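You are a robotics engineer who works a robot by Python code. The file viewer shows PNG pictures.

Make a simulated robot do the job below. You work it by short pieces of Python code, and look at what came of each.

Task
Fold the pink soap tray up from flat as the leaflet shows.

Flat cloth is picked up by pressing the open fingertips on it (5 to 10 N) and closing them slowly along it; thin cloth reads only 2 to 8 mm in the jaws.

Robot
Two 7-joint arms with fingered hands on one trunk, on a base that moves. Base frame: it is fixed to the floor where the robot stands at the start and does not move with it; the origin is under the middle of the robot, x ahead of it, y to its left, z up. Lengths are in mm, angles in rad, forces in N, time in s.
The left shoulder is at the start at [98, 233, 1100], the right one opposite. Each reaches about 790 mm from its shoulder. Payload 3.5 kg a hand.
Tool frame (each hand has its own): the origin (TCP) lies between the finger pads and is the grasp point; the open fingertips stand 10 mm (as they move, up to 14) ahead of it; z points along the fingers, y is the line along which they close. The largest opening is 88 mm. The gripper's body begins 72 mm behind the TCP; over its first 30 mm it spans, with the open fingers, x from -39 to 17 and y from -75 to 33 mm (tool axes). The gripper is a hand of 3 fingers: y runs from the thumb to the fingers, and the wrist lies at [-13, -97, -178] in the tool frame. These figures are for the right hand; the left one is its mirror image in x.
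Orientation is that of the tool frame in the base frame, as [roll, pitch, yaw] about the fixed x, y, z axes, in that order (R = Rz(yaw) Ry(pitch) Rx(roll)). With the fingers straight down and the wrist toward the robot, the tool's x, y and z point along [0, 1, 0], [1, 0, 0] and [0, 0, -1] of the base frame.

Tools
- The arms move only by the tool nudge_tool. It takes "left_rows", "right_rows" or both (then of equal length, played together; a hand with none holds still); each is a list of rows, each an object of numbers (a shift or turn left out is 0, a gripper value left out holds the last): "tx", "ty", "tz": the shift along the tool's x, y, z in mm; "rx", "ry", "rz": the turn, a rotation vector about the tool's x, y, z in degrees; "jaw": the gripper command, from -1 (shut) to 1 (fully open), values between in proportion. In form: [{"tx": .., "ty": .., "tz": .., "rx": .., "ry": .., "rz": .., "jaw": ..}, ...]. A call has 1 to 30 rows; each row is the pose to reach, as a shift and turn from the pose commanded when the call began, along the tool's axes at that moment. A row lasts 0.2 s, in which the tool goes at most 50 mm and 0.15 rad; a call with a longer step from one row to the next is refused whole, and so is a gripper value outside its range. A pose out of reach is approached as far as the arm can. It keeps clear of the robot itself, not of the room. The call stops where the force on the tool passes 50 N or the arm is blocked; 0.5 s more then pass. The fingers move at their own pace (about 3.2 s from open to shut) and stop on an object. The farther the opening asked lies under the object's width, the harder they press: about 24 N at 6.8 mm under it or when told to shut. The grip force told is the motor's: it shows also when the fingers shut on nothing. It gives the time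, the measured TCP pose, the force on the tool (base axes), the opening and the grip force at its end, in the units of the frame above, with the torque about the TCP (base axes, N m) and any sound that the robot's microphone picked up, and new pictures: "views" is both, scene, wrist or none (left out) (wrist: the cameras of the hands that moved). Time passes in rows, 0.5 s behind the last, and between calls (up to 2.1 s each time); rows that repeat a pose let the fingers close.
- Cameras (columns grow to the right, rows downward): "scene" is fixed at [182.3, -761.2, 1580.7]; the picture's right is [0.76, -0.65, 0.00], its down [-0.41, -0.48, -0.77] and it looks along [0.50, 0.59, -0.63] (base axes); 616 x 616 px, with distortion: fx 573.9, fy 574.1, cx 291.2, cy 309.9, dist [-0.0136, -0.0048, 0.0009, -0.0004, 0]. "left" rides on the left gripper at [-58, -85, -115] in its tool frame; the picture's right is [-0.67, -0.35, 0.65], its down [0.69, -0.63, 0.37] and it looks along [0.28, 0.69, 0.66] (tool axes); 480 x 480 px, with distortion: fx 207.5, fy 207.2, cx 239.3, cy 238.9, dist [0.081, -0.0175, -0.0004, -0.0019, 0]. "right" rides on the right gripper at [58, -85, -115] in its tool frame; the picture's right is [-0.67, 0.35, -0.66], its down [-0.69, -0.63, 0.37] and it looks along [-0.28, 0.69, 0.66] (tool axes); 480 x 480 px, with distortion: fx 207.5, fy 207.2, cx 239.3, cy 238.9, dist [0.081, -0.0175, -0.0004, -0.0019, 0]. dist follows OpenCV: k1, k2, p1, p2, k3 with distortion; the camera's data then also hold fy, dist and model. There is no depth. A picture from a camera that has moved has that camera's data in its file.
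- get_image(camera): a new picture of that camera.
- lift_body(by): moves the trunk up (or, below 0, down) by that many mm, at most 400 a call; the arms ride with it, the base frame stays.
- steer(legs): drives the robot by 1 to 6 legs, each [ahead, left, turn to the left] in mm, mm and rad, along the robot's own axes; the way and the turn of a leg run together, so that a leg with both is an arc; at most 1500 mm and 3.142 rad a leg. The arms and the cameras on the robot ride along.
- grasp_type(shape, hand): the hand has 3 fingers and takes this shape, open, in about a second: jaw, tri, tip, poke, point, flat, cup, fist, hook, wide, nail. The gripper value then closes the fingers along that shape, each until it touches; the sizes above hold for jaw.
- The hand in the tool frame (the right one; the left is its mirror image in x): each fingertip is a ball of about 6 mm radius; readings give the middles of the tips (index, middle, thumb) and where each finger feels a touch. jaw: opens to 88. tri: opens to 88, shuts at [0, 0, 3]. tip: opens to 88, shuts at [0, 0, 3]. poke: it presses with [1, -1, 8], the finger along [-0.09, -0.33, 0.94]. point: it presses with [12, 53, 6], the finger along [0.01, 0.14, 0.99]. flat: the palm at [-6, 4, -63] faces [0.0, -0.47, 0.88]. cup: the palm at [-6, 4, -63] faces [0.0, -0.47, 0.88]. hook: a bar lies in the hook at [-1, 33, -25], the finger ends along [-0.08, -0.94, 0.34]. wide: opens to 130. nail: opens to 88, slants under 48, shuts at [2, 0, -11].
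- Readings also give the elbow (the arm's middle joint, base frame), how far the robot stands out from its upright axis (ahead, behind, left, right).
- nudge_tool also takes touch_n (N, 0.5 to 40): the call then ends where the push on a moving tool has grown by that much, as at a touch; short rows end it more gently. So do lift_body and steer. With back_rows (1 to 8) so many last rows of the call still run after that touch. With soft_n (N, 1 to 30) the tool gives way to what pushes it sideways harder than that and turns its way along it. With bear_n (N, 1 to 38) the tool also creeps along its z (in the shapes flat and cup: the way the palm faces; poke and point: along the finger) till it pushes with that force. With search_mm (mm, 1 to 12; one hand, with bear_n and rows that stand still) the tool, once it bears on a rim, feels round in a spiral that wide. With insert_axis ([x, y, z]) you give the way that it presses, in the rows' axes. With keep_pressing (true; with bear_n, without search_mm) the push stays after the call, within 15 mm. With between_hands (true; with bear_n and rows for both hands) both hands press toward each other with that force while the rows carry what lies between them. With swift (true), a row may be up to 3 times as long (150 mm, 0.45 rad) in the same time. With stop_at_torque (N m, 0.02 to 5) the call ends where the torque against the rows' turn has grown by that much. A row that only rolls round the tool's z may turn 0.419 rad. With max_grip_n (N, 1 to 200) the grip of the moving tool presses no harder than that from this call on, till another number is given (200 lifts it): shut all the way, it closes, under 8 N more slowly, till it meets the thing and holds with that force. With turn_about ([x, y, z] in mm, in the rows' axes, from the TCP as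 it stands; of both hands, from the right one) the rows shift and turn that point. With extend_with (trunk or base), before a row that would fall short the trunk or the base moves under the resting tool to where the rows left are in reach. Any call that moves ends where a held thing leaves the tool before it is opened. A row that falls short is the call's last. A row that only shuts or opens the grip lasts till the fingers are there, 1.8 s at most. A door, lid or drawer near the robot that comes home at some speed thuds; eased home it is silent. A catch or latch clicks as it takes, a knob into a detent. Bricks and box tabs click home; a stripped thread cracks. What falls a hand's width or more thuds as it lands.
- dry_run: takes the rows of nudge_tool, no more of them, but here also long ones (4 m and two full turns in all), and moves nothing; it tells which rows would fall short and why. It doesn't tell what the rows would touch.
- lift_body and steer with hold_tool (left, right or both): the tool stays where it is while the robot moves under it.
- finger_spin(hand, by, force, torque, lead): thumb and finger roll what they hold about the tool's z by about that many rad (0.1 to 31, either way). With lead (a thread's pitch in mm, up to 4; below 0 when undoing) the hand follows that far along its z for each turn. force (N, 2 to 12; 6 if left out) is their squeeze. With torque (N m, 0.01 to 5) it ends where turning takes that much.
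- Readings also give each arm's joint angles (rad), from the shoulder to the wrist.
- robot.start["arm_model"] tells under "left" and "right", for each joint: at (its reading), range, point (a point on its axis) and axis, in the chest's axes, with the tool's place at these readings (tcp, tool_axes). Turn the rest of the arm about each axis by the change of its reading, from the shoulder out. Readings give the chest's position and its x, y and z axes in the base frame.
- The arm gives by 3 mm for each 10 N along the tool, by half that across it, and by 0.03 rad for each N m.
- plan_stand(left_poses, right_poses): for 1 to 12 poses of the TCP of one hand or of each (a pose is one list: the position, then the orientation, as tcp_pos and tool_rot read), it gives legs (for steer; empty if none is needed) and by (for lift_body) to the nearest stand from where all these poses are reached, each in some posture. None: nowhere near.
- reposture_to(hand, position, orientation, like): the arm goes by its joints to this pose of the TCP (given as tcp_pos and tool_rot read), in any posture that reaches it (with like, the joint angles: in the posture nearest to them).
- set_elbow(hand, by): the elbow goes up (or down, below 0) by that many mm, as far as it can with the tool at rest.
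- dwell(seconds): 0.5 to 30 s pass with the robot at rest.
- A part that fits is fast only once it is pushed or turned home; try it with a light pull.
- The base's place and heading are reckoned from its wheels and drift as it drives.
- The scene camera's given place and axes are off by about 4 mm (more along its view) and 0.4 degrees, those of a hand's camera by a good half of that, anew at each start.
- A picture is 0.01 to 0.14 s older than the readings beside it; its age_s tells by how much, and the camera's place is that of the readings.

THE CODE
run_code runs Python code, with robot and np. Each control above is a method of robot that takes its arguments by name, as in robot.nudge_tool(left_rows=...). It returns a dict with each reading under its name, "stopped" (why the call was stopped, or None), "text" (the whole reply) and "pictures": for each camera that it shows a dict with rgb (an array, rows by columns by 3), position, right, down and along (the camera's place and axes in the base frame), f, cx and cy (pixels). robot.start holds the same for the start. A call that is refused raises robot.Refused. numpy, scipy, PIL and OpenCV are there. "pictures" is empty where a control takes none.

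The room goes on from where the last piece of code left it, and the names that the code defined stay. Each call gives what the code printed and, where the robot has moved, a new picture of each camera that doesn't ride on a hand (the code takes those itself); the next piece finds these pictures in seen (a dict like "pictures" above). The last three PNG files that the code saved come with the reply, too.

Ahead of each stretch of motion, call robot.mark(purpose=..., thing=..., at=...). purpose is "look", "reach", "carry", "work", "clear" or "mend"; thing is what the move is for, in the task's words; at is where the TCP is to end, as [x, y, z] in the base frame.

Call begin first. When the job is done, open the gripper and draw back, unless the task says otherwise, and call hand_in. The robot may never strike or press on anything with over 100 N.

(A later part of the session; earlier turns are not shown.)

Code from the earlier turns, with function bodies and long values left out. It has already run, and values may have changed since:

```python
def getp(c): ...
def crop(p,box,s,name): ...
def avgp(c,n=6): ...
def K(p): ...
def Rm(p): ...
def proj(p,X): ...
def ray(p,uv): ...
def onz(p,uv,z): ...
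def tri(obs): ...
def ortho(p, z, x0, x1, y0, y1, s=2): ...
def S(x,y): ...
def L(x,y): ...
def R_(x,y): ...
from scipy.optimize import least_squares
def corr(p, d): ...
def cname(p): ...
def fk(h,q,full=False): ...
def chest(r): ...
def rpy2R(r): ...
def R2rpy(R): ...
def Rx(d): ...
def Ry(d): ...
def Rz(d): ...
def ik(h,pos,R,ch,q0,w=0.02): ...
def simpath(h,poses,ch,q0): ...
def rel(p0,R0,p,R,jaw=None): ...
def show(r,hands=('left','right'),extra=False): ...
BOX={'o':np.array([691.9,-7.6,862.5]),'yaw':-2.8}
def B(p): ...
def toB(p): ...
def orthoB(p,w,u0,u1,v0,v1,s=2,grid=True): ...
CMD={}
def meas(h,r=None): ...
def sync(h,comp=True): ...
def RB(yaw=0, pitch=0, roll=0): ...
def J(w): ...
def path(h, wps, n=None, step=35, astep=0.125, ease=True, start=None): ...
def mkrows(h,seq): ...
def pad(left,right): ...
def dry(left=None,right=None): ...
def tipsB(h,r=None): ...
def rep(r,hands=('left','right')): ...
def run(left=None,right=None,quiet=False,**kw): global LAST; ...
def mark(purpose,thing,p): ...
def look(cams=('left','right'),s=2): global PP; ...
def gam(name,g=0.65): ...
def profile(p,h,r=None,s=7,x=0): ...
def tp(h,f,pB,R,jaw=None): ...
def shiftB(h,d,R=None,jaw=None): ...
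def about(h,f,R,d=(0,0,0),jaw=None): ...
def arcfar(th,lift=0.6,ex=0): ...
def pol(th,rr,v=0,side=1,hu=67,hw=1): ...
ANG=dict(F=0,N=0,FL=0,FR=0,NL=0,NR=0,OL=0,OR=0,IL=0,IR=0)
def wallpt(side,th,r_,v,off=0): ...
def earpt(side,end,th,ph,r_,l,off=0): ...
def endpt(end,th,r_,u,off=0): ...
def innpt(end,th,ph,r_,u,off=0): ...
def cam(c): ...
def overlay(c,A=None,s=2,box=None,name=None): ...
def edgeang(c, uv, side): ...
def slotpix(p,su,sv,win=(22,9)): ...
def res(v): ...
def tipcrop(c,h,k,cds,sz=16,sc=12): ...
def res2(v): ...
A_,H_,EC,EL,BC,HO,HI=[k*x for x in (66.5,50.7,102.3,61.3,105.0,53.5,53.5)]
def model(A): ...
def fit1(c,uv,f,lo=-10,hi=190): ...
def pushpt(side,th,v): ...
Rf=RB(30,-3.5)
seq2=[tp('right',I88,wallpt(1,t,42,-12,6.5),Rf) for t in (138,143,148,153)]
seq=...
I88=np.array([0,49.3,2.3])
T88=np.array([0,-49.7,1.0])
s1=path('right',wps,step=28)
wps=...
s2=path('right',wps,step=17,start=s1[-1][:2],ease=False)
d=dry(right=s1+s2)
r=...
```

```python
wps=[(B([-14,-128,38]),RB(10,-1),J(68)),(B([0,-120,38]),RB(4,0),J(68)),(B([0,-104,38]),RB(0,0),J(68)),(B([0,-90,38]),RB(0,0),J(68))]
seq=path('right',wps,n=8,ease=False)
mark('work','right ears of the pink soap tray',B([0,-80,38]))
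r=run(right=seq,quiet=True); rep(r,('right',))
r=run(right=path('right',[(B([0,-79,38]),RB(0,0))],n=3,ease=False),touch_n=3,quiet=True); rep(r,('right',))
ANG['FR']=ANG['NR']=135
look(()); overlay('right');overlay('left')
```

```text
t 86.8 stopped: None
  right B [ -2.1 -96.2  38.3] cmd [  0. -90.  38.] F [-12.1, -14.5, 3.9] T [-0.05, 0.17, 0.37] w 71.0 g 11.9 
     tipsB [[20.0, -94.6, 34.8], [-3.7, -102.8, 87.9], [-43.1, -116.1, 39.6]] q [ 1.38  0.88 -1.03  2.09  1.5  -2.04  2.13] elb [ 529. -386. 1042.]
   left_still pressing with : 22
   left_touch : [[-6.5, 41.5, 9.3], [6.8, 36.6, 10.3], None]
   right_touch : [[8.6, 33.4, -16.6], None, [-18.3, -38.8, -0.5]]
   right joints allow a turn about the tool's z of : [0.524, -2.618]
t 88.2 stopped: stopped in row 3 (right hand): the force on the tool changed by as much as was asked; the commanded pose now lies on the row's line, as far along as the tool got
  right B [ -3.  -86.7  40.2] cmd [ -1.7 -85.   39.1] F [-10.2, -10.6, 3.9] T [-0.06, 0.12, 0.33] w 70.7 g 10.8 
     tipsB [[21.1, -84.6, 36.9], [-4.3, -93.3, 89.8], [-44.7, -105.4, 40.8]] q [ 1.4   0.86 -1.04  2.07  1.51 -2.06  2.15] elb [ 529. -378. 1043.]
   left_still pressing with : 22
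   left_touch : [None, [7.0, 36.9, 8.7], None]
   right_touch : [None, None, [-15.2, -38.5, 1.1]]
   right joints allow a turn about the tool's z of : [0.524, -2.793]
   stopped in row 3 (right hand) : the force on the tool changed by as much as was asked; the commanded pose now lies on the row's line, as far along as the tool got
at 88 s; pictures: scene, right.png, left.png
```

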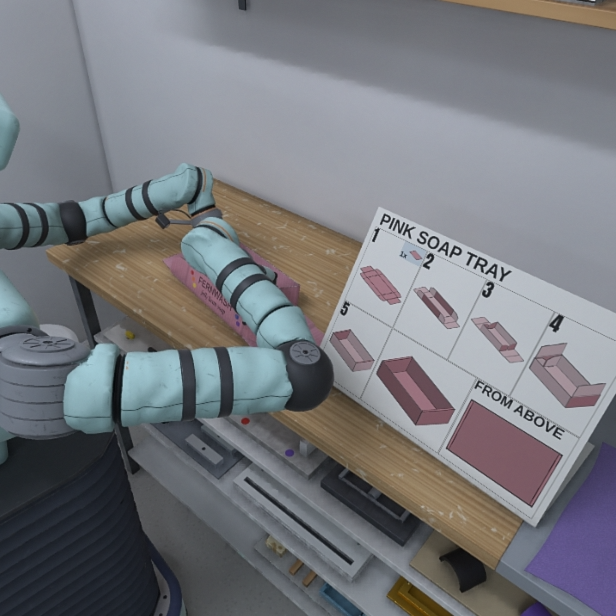

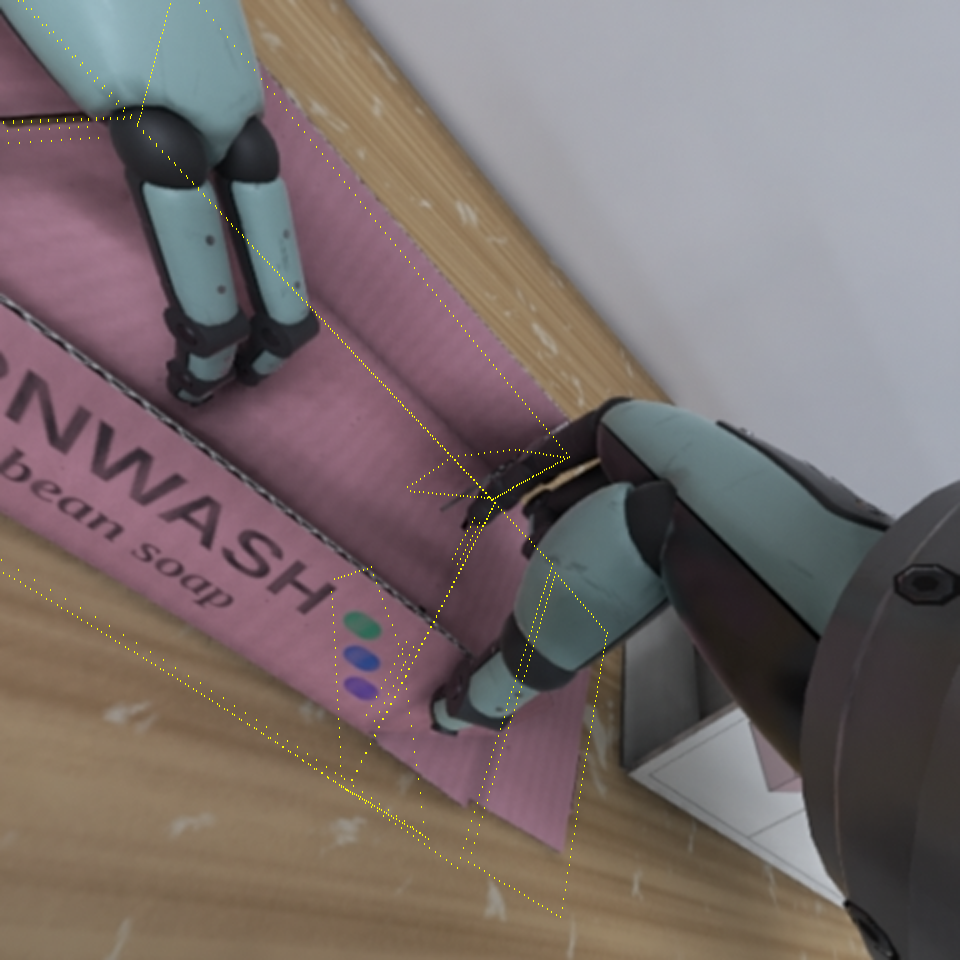

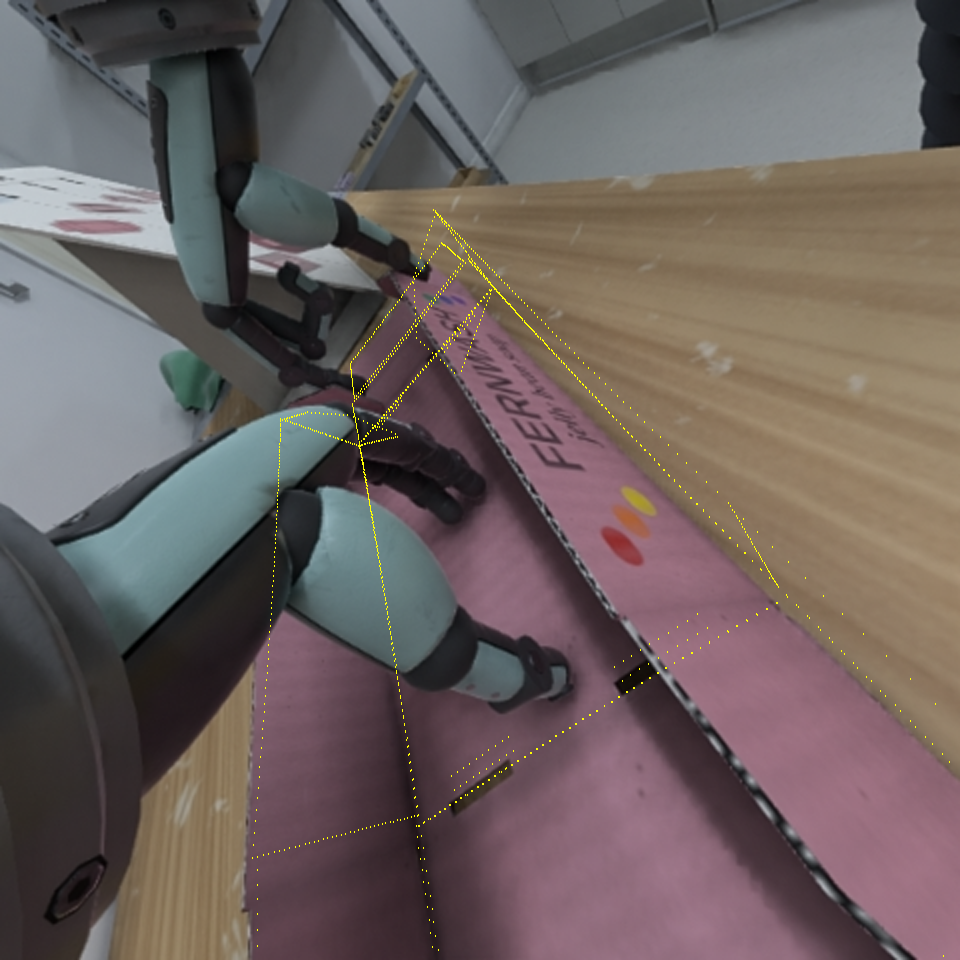

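```python
wps=[(B([-7,-108,41]),RB(0,0),1),(B([-22,-120,47]),RB(5,0),1),(B([-32,-130,66]),RB(10,0),1)]
seq=path('right',wps,n=7,ease=False)
mark('mend','right ears of the pink soap tray',seq[-1][0])
r=run(right=seq)
ANG['FR']=55;ANG['NR']=0
look(()); overlay('right');overlay('left')
```

```text
t 90.1 stopped: None
  left B [-3.7 56.1 11.9] cmd [-5.3 53.8  3.2] F [2.3, 3.3, 21.7] T [-0.31, -0.1, 0.15] w 70.0 g 0.1 
     tipsB [[-7.2, 17.2, 9.2], [7.2, 16.7, 8.1], [-6.1, 96.1, 8.1]] q [ 1.13  0.6  -0.58  1.58  1.99 -1.74 -0.14] elb [518. 338. 952.]
  right B [ -28.7 -127.9   64.4] cmd [ -32. -130.   66.] F [-0.7, 0.6, -0.1] T [-0.01, 0.01, -0.01] w 77.5 g 0.0 
     tipsB [[16.6, -119.1, 60.8], [-30.8, -135.8, 104.5], [-78.2, -136.6, 63.1]] q [ 1.32  1.07 -0.92  2.27  1.54 -1.92  1.93] elb [ 496. -433. 1058.]
   left_still pressing with : 22
   left_touch : [None, [7.6, 41.2, 10.2], [-2.4, -44.5, 8.9]]
   right joints allow a turn about the tool's z of : [0.698, -2.443]
at 94 s; pictures: scene, right.png, left.png
```

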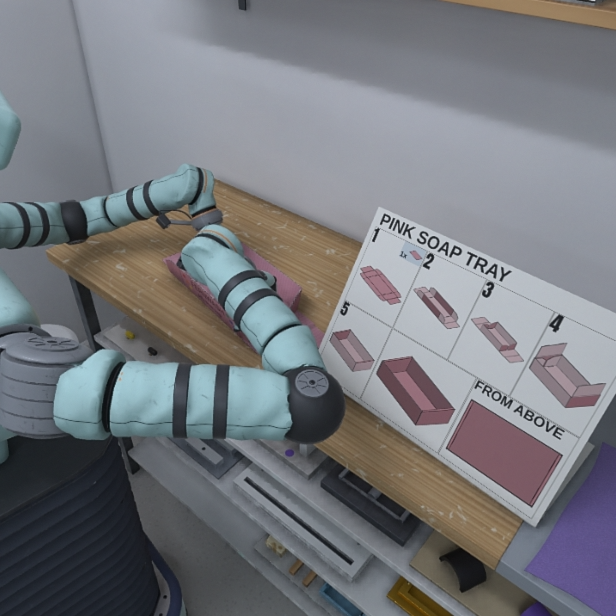

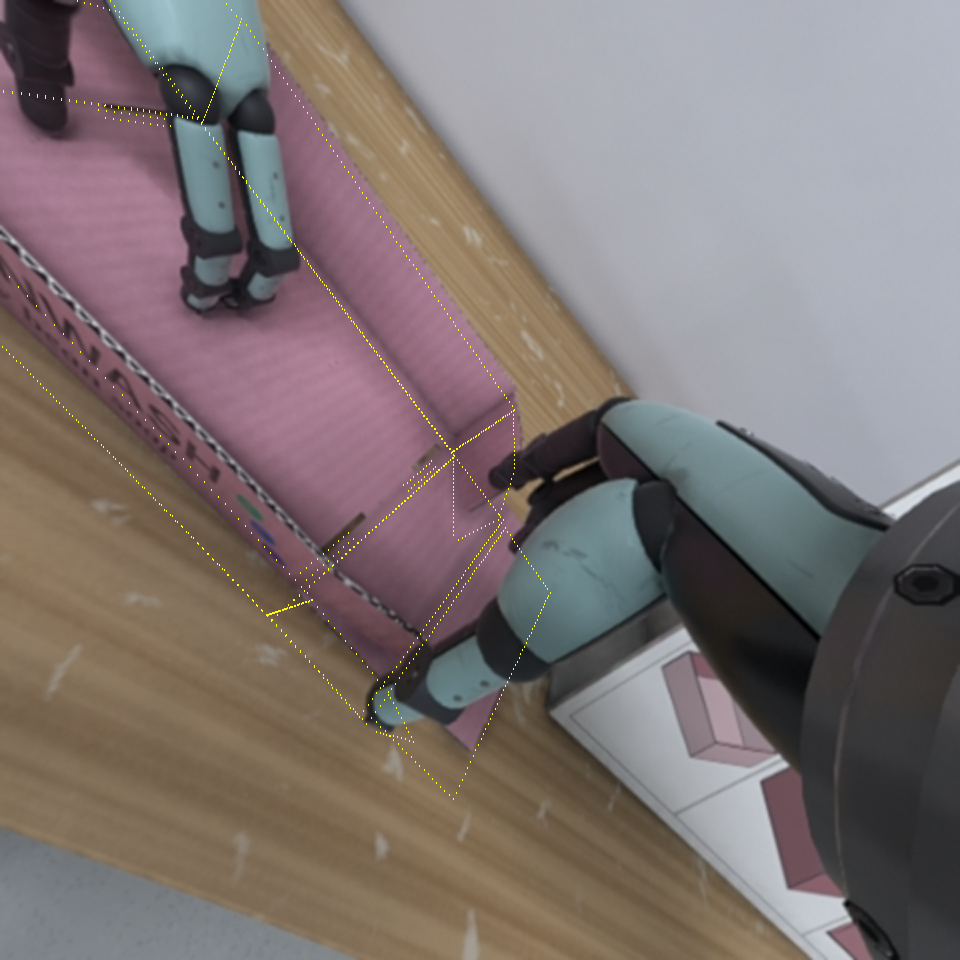

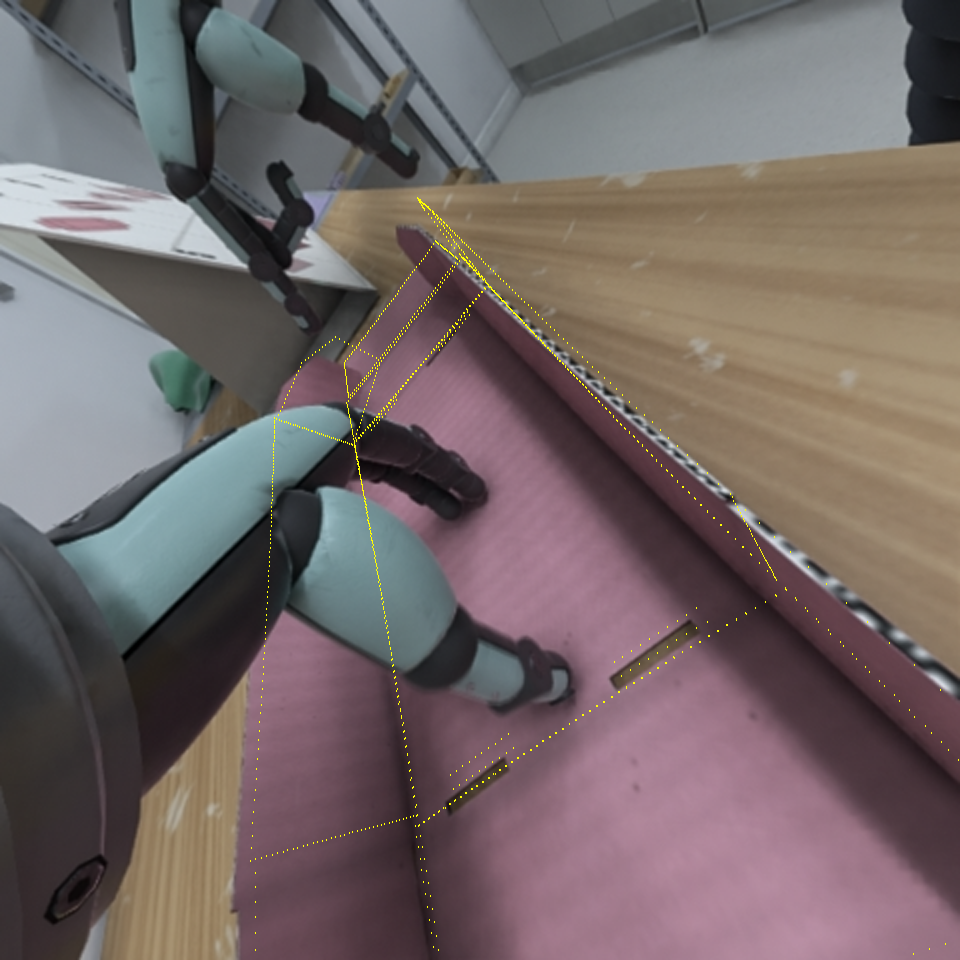

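```python
CMD['right']=meas('right')
def fitbox(obs,free=(),pose=True,apply=True):
    o0=BOX['o'].copy();y0=BOX['yaw']
    def f(v):
        A=dict(ANG); A.update(zip(free,v[3:])); r=[]
        for c,uv,g in obs:
            X=o0+[v[0],v[1],0]+Rz(y0+v[2])@np.array(g(A) if callable(g) else g,float)
            r+=list(proj(cam(c),X)[0]-(np.array(uv)/2-.5))
        r+=list(v[:3]*(0.01 if pose else 100))+[0.002*(v[3+i]-ANG[k]) for i,k in enumerate(free)]
        return np.array(r)
    s_=least_squares(f,np.r_[0,0,0,[ANG[k] for k in free]].astype(float))
    print('shift',s_.x[:3].round(2),dict(zip(free,s_.x[3:].round(1))),'res',s_.fun[:2*len(obs)].round(1))
    if apply:
        BOX['o']=o0+[s_.x[0],s_.x[1],0]; BOX['yaw']=y0+s_.x[2]; ANG.update(zip(free,s_.x[3:]))
SU,SV=35.35,101.7
fitbox([('left',(655,655),[-SU,SV,1.7]),('left',(476,786),[SU,SV,1.7]),('right',(362,517),[-21.5,-SV,1.7]),('left',(427,366),[-21.5,-SV,1.7]),
 ('right',(513,390),lambda A:wallpt(1,A['F'],H_,-EC)),('left',(232,912),lambda A:wallpt(1,A['F'],H_,EC)),('left',(731,503),lambda A:wallpt(-1,A['N'],H_,EC)),('right',(335,570),lambda A:wallpt(-1,A['N'],H_,-EC))],free=('F','N'))
overlay('right',s=6,box=(130,180,300,390));overlay('left',s=8,box=(130,95,260,225))
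```

```text
shift [7.64 3.45 2.43] {'F': np.float64(76.2), 'N': np.float64(82.8)} res [ 0.4  1.3  1.4  1.2  0.5 -0.1  0.6 -0.1  2.4 -0.3  1.2  0.3 -0.9  0.
  0.2  2.4]
at 94 s; pictures: right.png, left.png
```

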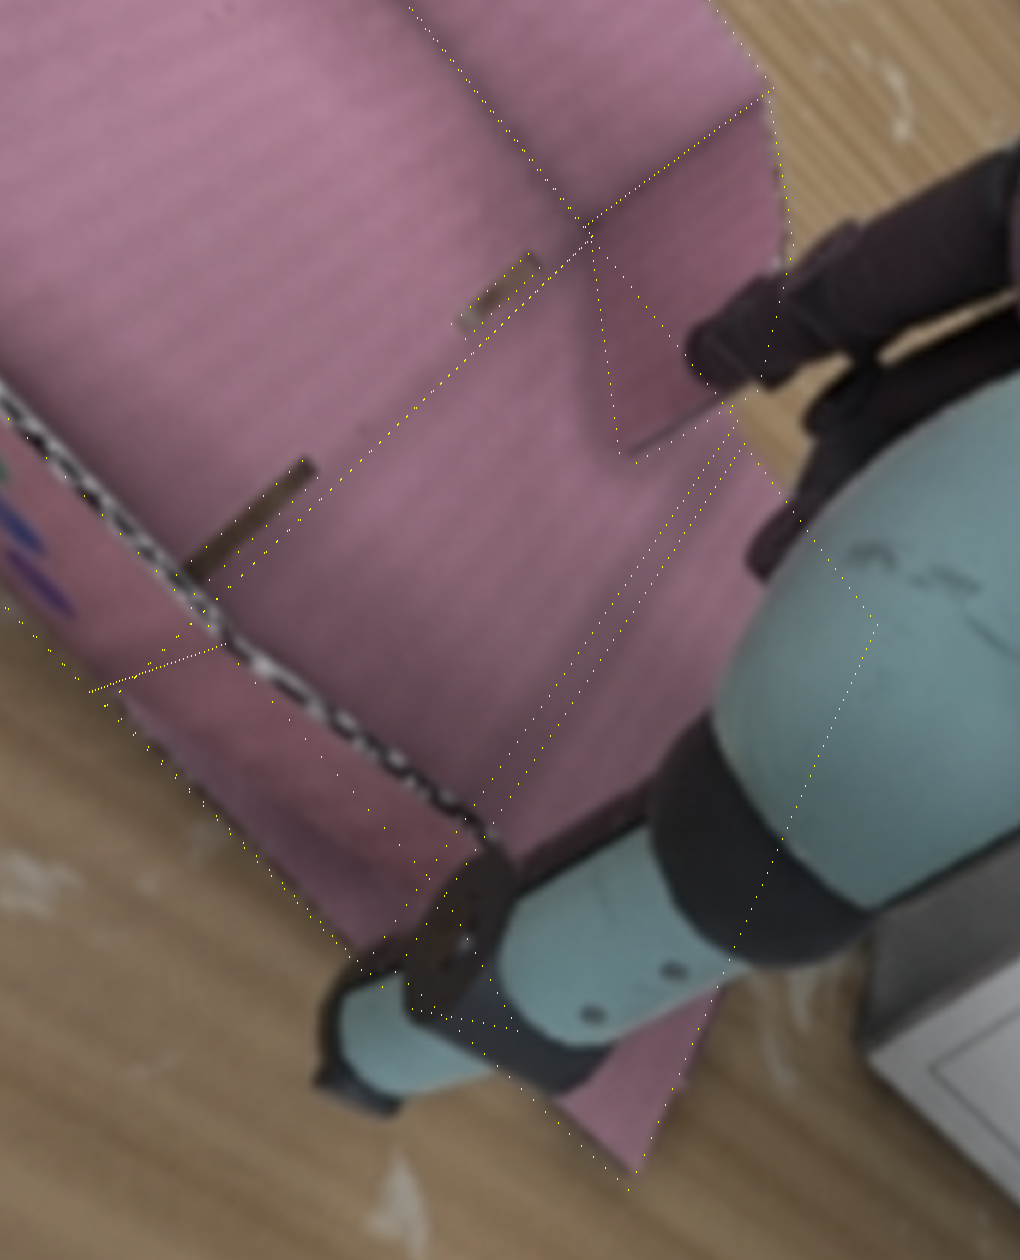

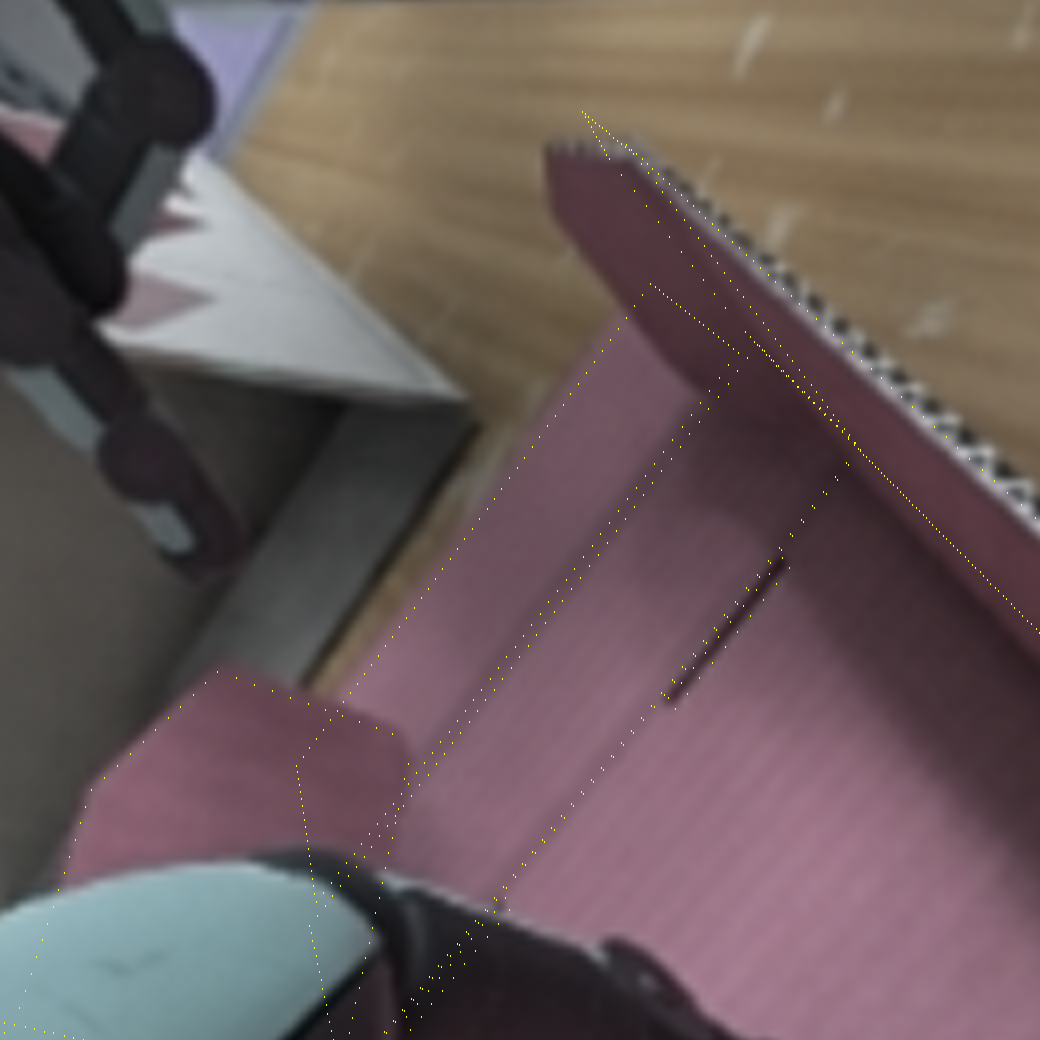

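```python
ANG['NR']=16
Re=RB(0,4)
def ep(side,end,ph,l,w,off=7,th=None):
    p=earpt(side,end,th or 86,ph,w,l,off); p[2]=w; return p
p0=ep(-1,-1,8,53,25,8); print(p0)
seq=path('right',[tp('right',T88,p0+[-5,2,22],RB(2,3),1),tp('right',T88,p0,Re,1)],n=5)
mark('reach','near right ear of the pink soap tray',seq[-1][0])
r=run(right=seq,quiet=True); rep(r,('right',))
seq=[tp('right',T88,ep(-1,-1,ph,53,25),Re) for ph in (20,32,44,56,68,78)]
mark('work','near right ear of the pink soap tray',seq[-1][0])
r=run(right=seq,touch_n=4,quiet=True); rep(r,('right',))
ANG['NR']=78
look(()); overlay('right');overlay('left')
```

```text
[ -69.70468902 -157.30692791   25.        ]
t 96.3 stopped: None
  right B [ -20.6 -156.8   30.3] cmd [ -20.2 -157.3   29.5] F [-0.6, -0.2, 0.0] T [0.05, 0.01, 0.03] w 79.4 g 0.0 
     tipsB [[27.3, -156.1, 31.6], [-26.7, -164.5, 70.0], [-70.6, -156.8, 25.6]] q [ 1.2   1.08 -0.94  2.25  1.33 -1.88  1.99] elb [ 479. -441. 1036.]
   left_still pressing with : 22
   left_touch : [None, [6.6, 40.0, 9.0], [-3.0, -45.6, 9.2]]
   right joints allow a turn about the tool's z of : [0.524, -2.793]
t 99.8 stopped: None
  right B [  30.  -122.    28.7] cmd [  30.6 -121.6   29.5] F [0.4, -0.1, 1.7] T [0.0, -0.04, 0.02] w 77.0 g 0.0 
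     tipsB [[77.9, -121.4, 30.0], [23.8, -129.7, 68.4], [-15.8, -122.3, 24.7]] q [ 1.28  0.92 -0.96  2.01  1.29 -1.85  1.9 ] elb [ 513. -403. 1023.]
   left_still pressing with : 22
   left_touch : [None, [6.7, 40.0, 11.2], [-3.0, -44.6, 9.2]]
   right_touch : [None, [-4.0, 1.4, -21.6], [7.8, -46.8, -18.1]]
   right joints allow a turn about the tool's z of : [0.698, -2.793]
at 104 s; pictures: scene, right.png, left.png
```

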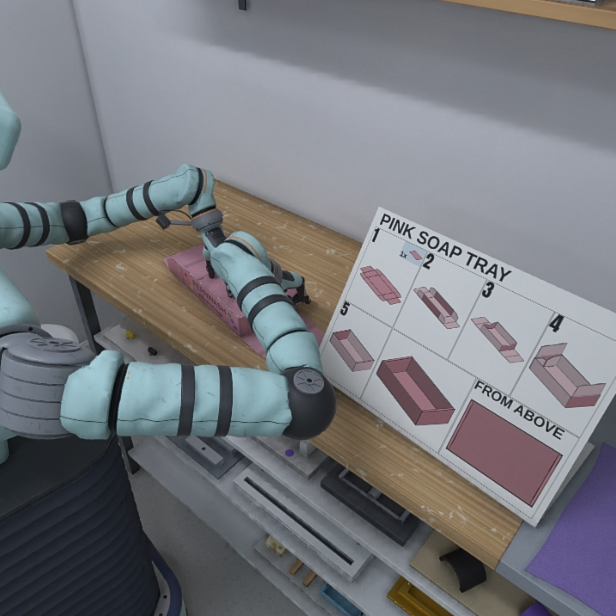

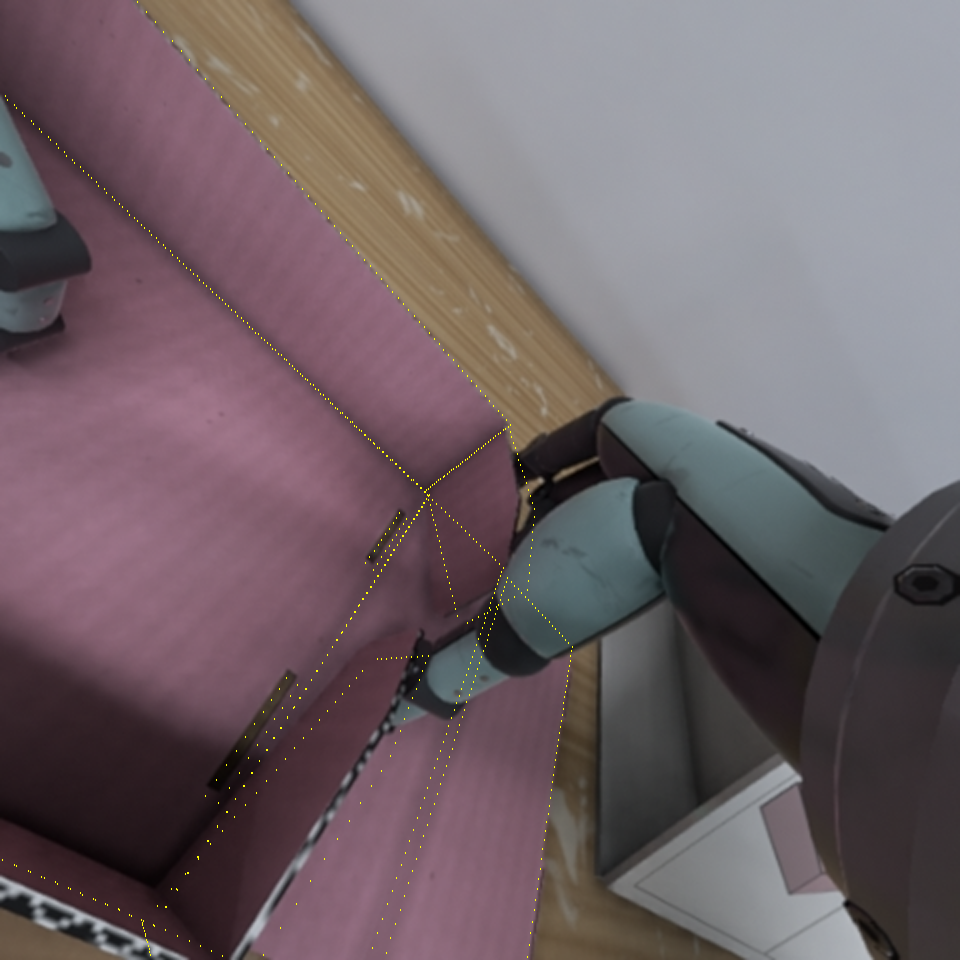

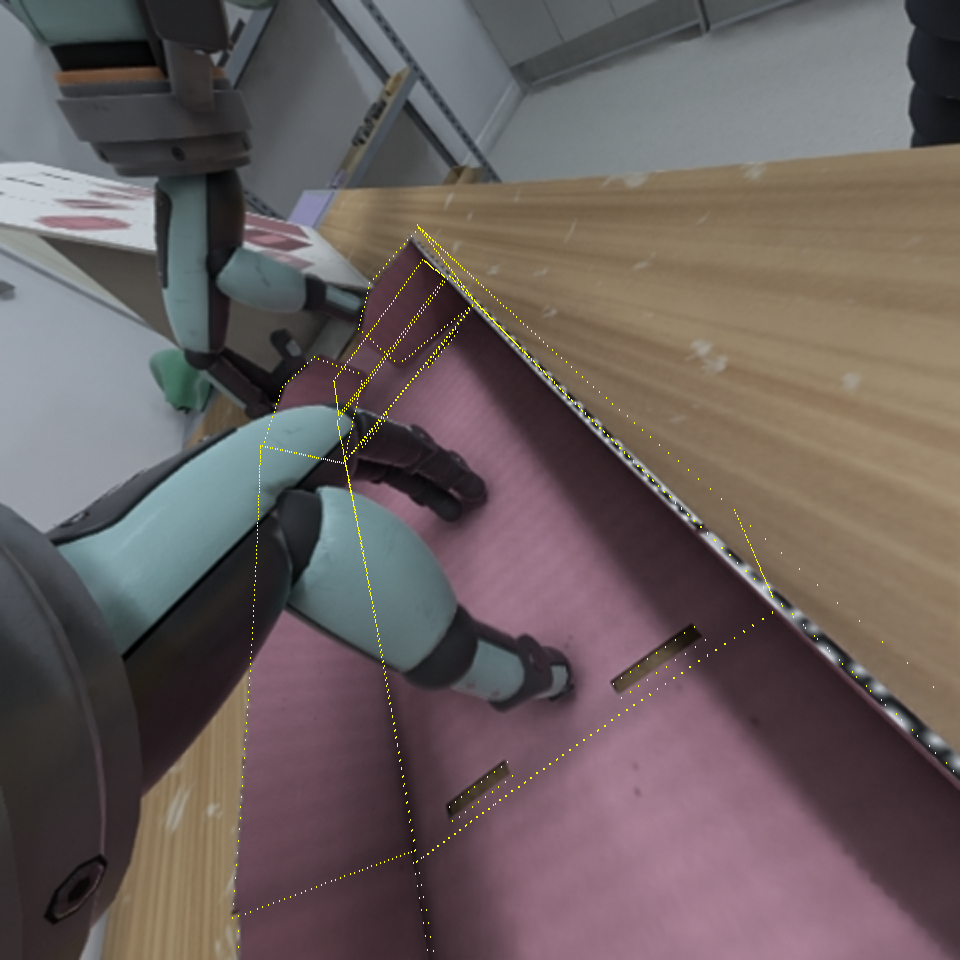

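```python
wps=[(B([16,-120,37]),RB(0,2),J(66)),(B([2,-112,38]),RB(0,2),J(66)),(B([2,-96,38]),RB(0,2),J(66)),(B([2,-80,38]),RB(0,2),J(66))]
mark('work','right ears of the pink soap tray',wps[-1][0])
r=run(right=wps,touch_n=4.5,quiet=True); rep(r,('right',))
ANG['FR']=ANG['NR']=135
look(()); overlay('right');overlay('left')
```

```text
t 107.5 stopped: None
  right B [  1.3 -80.1  36.4] cmd [  2. -80.  38.] F [-0.1, -1.0, -0.7] T [0.02, -0.03, 0.01] w 66.6 g 5.1 
     tipsB [[29.9, -80.0, 37.2], [-1.4, -87.1, 85.8], [-27.7, -80.1, 35.1]] q [ 1.37  0.83 -1.03  2.04  1.42 -2.01  2.09] elb [ 530. -370. 1036.]
   left_still pressing with : 22
   left_touch : [None, [6.5, 40.0, 10.2], [-3.1, -45.6, 8.7]]
   right_touch : [[5.9, 40.3, -11.4], None, [6.6, -42.9, -14.8]]
   right joints allow a turn about the tool's z of : [0.698, -2.793]
at 108 s; pictures: scene, right.png, left.png
```

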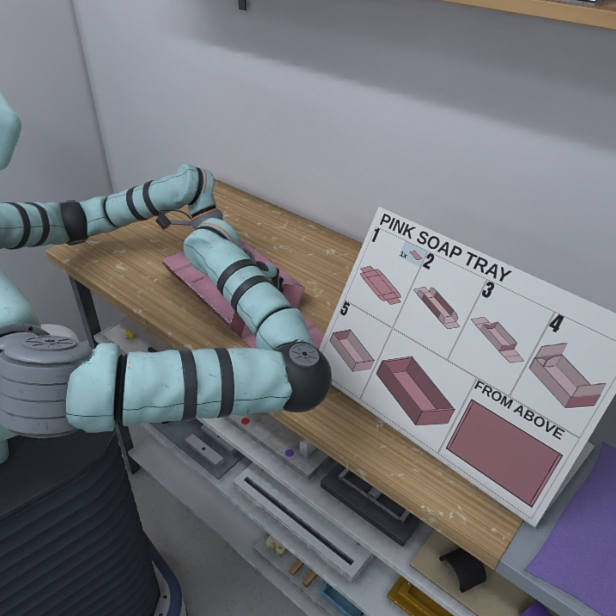

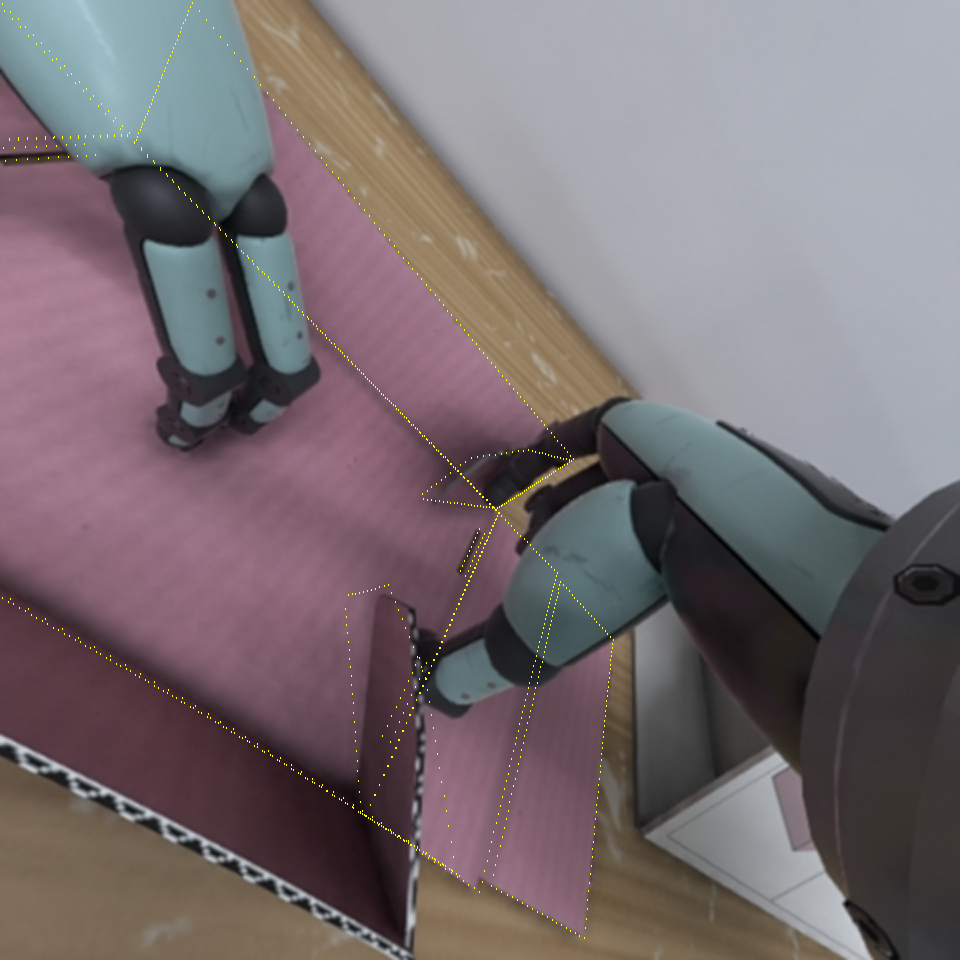

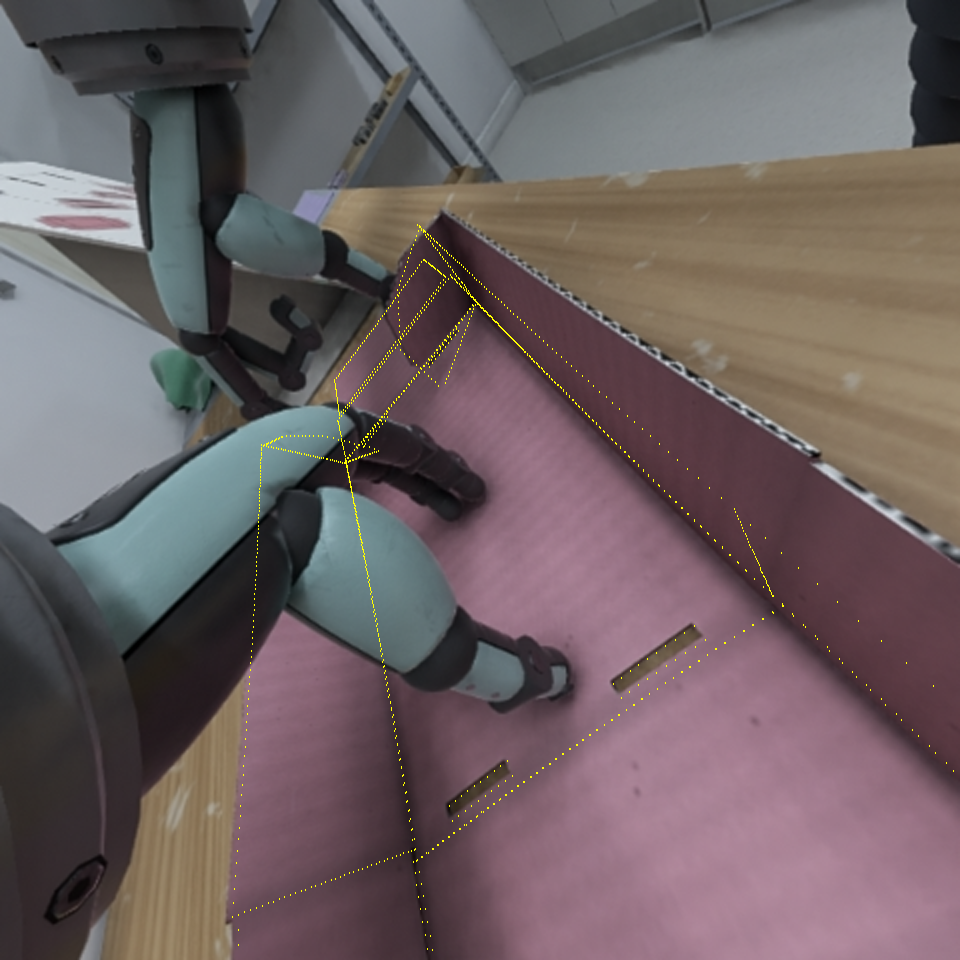

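```python
r=robot.dwell(seconds=2); LAST=r
seq=path('right',[(B([2,-104,42]),RB(0,1),J(72)),(B([2,-114,56]),RB(3,0),J(72)),(B([2,-108,76]),RB(14,0),J(72))],n=5,ease=False)
mark('clear','right ears of the pink soap tray',seq[-1][0])
r=run(right=seq)
ANG['FR']=ANG['NR']=75
look(()); overlay('right');overlay('left')
```

```text
t 111.9 stopped: None
  left B [-9.4 51.6 11.4] cmd [-10.4  50.2   3.2] F [1.7, 1.2, 21.2] T [-0.44, -0.12, 0.15] w 64.3 g 0.0 
     tipsB [[-14.5, 13.0, 8.8], [-0.5, 12.0, 8.9], [-9.2, 91.5, 8.3]] q [ 1.13  0.6  -0.58  1.58  1.99 -1.74 -0.14] elb [519. 339. 951.]
  right B [   1.7 -108.8   75.6] cmd [   2. -108.   76.] F [0.2, -0.1, 0.0] T [0.0, 0.02, 0.01] w 72.8 g 0.1 
     tipsB [[41.9, -98.5, 72.4], [1.4, -116.6, 115.2], [-39.4, -118.7, 72.9]] q [ 1.33  0.96 -0.85  2.08  1.52 -1.84  1.66] elb [ 511. -409. 1045.]
   left_still pressing with : 22
   left_touch : [None, [6.5, 39.6, 10.2], [-3.4, -44.4, 8.9]]
   right joints allow a turn about the tool's z of : [1.745, -2.269]
at 112 s; pictures: scene, right.png, left.png
```

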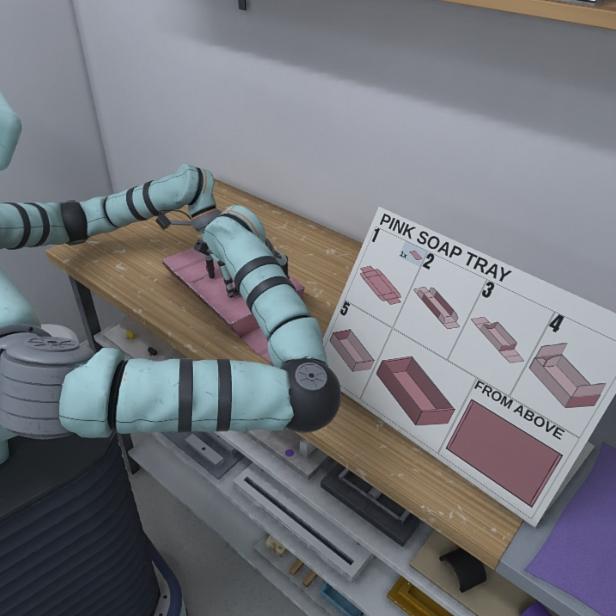

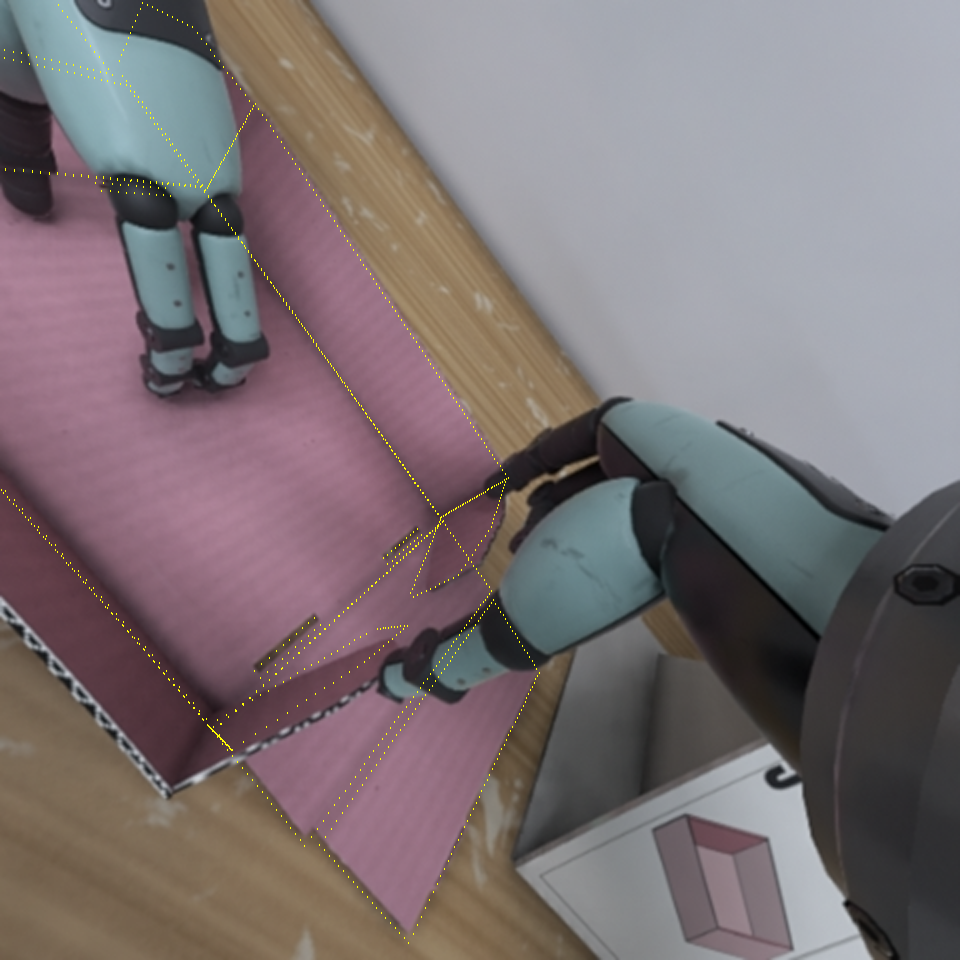

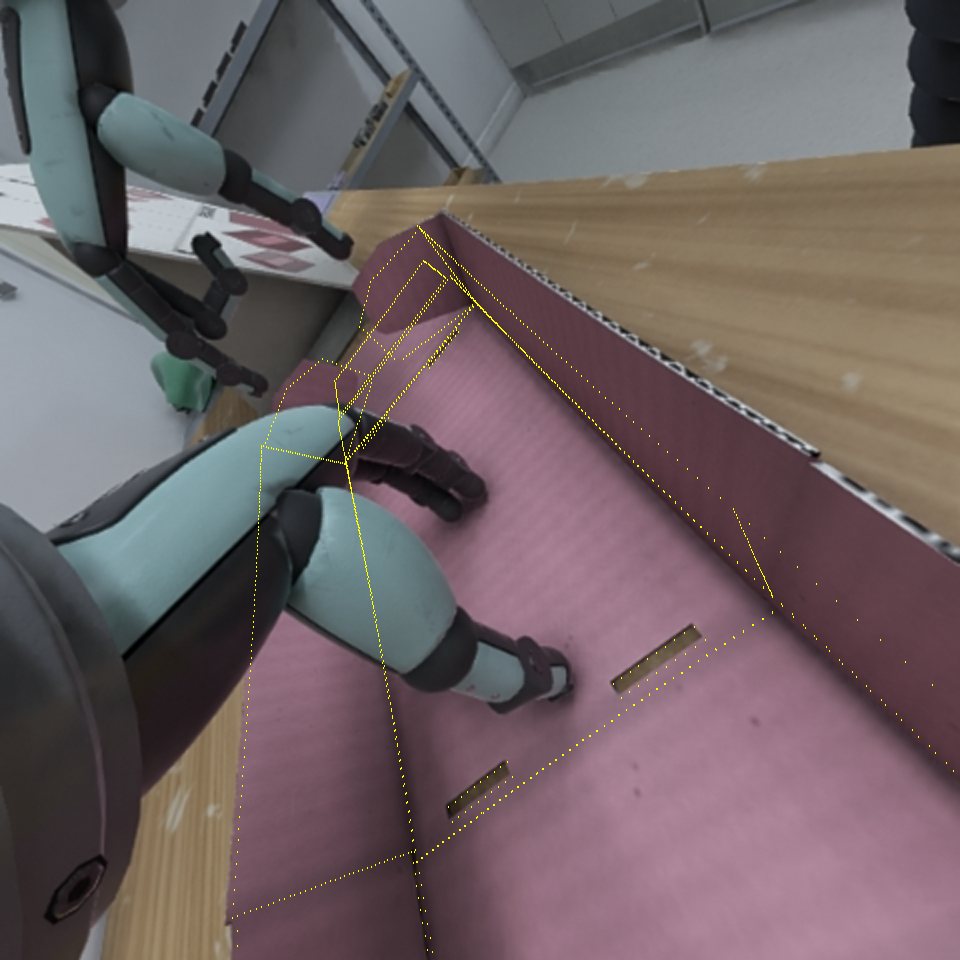

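```python
fitbox([('left',(657,658),[-SU,SV,1.7]),('left',(478,790),[SU,SV,1.7]),('right',(285,644),[-SU,-SV,1.7]),('right',(401,543),[SU,-SV,1.7]),
 ('left',(227,923),lambda A:wallpt(1,A['F'],H_,EC)),('left',(817,456),lambda A:wallpt(-1,A['N'],H_,EC)),('right',(166,796),lambda A:wallpt(-1,A['N'],H_,-EC)),
 ('left',(352,290),lambda A:earpt(-1,-1,A['N'],A['NR'],33.5,EL)),('right',(474,571),lambda A:earpt(1,-1,A['F'],A['FR'],33.5,EL)),('left',(306,359),lambda A:earpt(1,-1,A['F'],A['FR'],33.5,EL))],free=('F','N','FR','NR'))
sync('left')
FB=np.array([2,39,2.7]); Rl=RB(-55)
def ep2(side,end,ph,l,w,off,th): return ep(side,end,ph,l,w,off,th)
pF=ep2(1,1,0,50,25,24,72); print(pF)
Lw=[(B([-9,54,45]),CMD['left'][1]),(B([0,75,72]),RB(-85)),tp('left',FB,[85,145,68],RB(-62)),tp('left',FB,pF+[1,0,22],Rl),tp('left',FB,pF,Rl)]
Rw=[(B([0,-70,76]),RB(55)),(B([0,-48,62]),RB(82)),(B([0,-45,20]),RB(88))]
Lp=path('left',Lw,n=17);Rp=path('right',Rw,n=17)
d=dry(Lp,Rp);print(d)
if 'every row' in d:
    mark('reach','left ears of the pink soap tray',Lp[-1][0])
    r=run(Lp,Rp)
    mark('work','floor of the pink soap tray',B([0,-45,10]))
    r=run(right=path('right',[(B([0,-45,5]),RB(88))],n=3,ease=False),touch_n=3,quiet=True)
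    r=run(right=[CMD['right']]*3,bear_n=18,keep_pressing=True)
    look(()); overlay('right');overlay('left')
```

```text
shift [-0.35  0.18  0.03] {'F': np.float64(70.2), 'N': np.float64(68.2), 'FR': np.float64(72.4), 'NR': np.float64(70.1)} res [ 1.1  2.1  0.9  1.6  1.3  1.8  1.1  1.5  0.9  1.4 -0.   1.6  2.7  4.7
  0.9  0.3  0.7 -0.4  1.6  0.5]
[ 97.96691818 153.70933546  25.        ]
every row is in reach
t 116.3 stopped: None
  left B [ 75.1 186.2  24.3] cmd [ 74.  184.5  27.7] F [-0.7, 0.4, -0.1] T [-0.02, -0.02, -0.01] w 64.9 g 0.0 
     tipsB [[93.0, 151.6, 21.1], [105.1, 158.8, 21.1], [52.4, 219.0, 21.8]] q [ 1.1   0.81 -0.48  1.47  1.81 -1.59  0.07] elb [499. 398. 977.]
  right B [ -0.5 -44.5  20.7] cmd [ -0. -45.  20.] F [0.0, 0.3, 0.1] T [-0.02, 0.01, 0.01] w 72.8 g 0.0 
     tipsB [[0.8, -2.9, 17.7], [7.0, -47.0, 60.3], [-2.3, -86.7, 17.8]] q [ 1.18  0.69 -0.68  1.64  1.96 -1.61 -0.04] elb [ 523. -354.  980.]
   left joints allow a turn about the tool's z of : [1.222, -2.094]
   right joints allow a turn about the tool's z of : [2.094, -1.222]
t 118.7 stopped: None
  left B [ 74.  186.4  25. ] cmd [ 74.  184.5  27.7] F [-0.4, 0.1, 0.5] T [0.0, -0.02, 0.02] w 64.9 g 0.0 
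     tipsB [[91.9, 151.7, 21.9], [103.9, 158.9, 21.9], [51.3, 219.2, 22.4]] q [ 1.1   0.81 -0.48  1.46  1.8  -1.59  0.07] elb [501. 393. 978.]
  right B [ -1.1 -43.8  10. ] cmd [ -1.1 -43.7   4. ] F [0.2, -0.4, 20.0] T [-0.32, 0.06, -0.07] w 73.2 g 0.1 
     tipsB [[0.9, -3.2, 6.5], [6.3, -46.5, 49.6], [-2.7, -86.7, 8.3]] q [ 1.17  0.68 -0.68  1.62  1.94 -1.59 -0.07] elb [ 518. -353.  969.]
   left_mean force : [0.02, -0.06, -0.03]
   right_mean force : [0.1, -0.57, 15.79]
   right_still pressing with : 18
   right_touch : [[2.1, 46.0, 9.3], None, [1.9, -48.8, 8.7]]
   right joints allow a turn about the tool's z of : [2.094, -1.396]
at 119 s; pictures: scene, right.png, left.png
```

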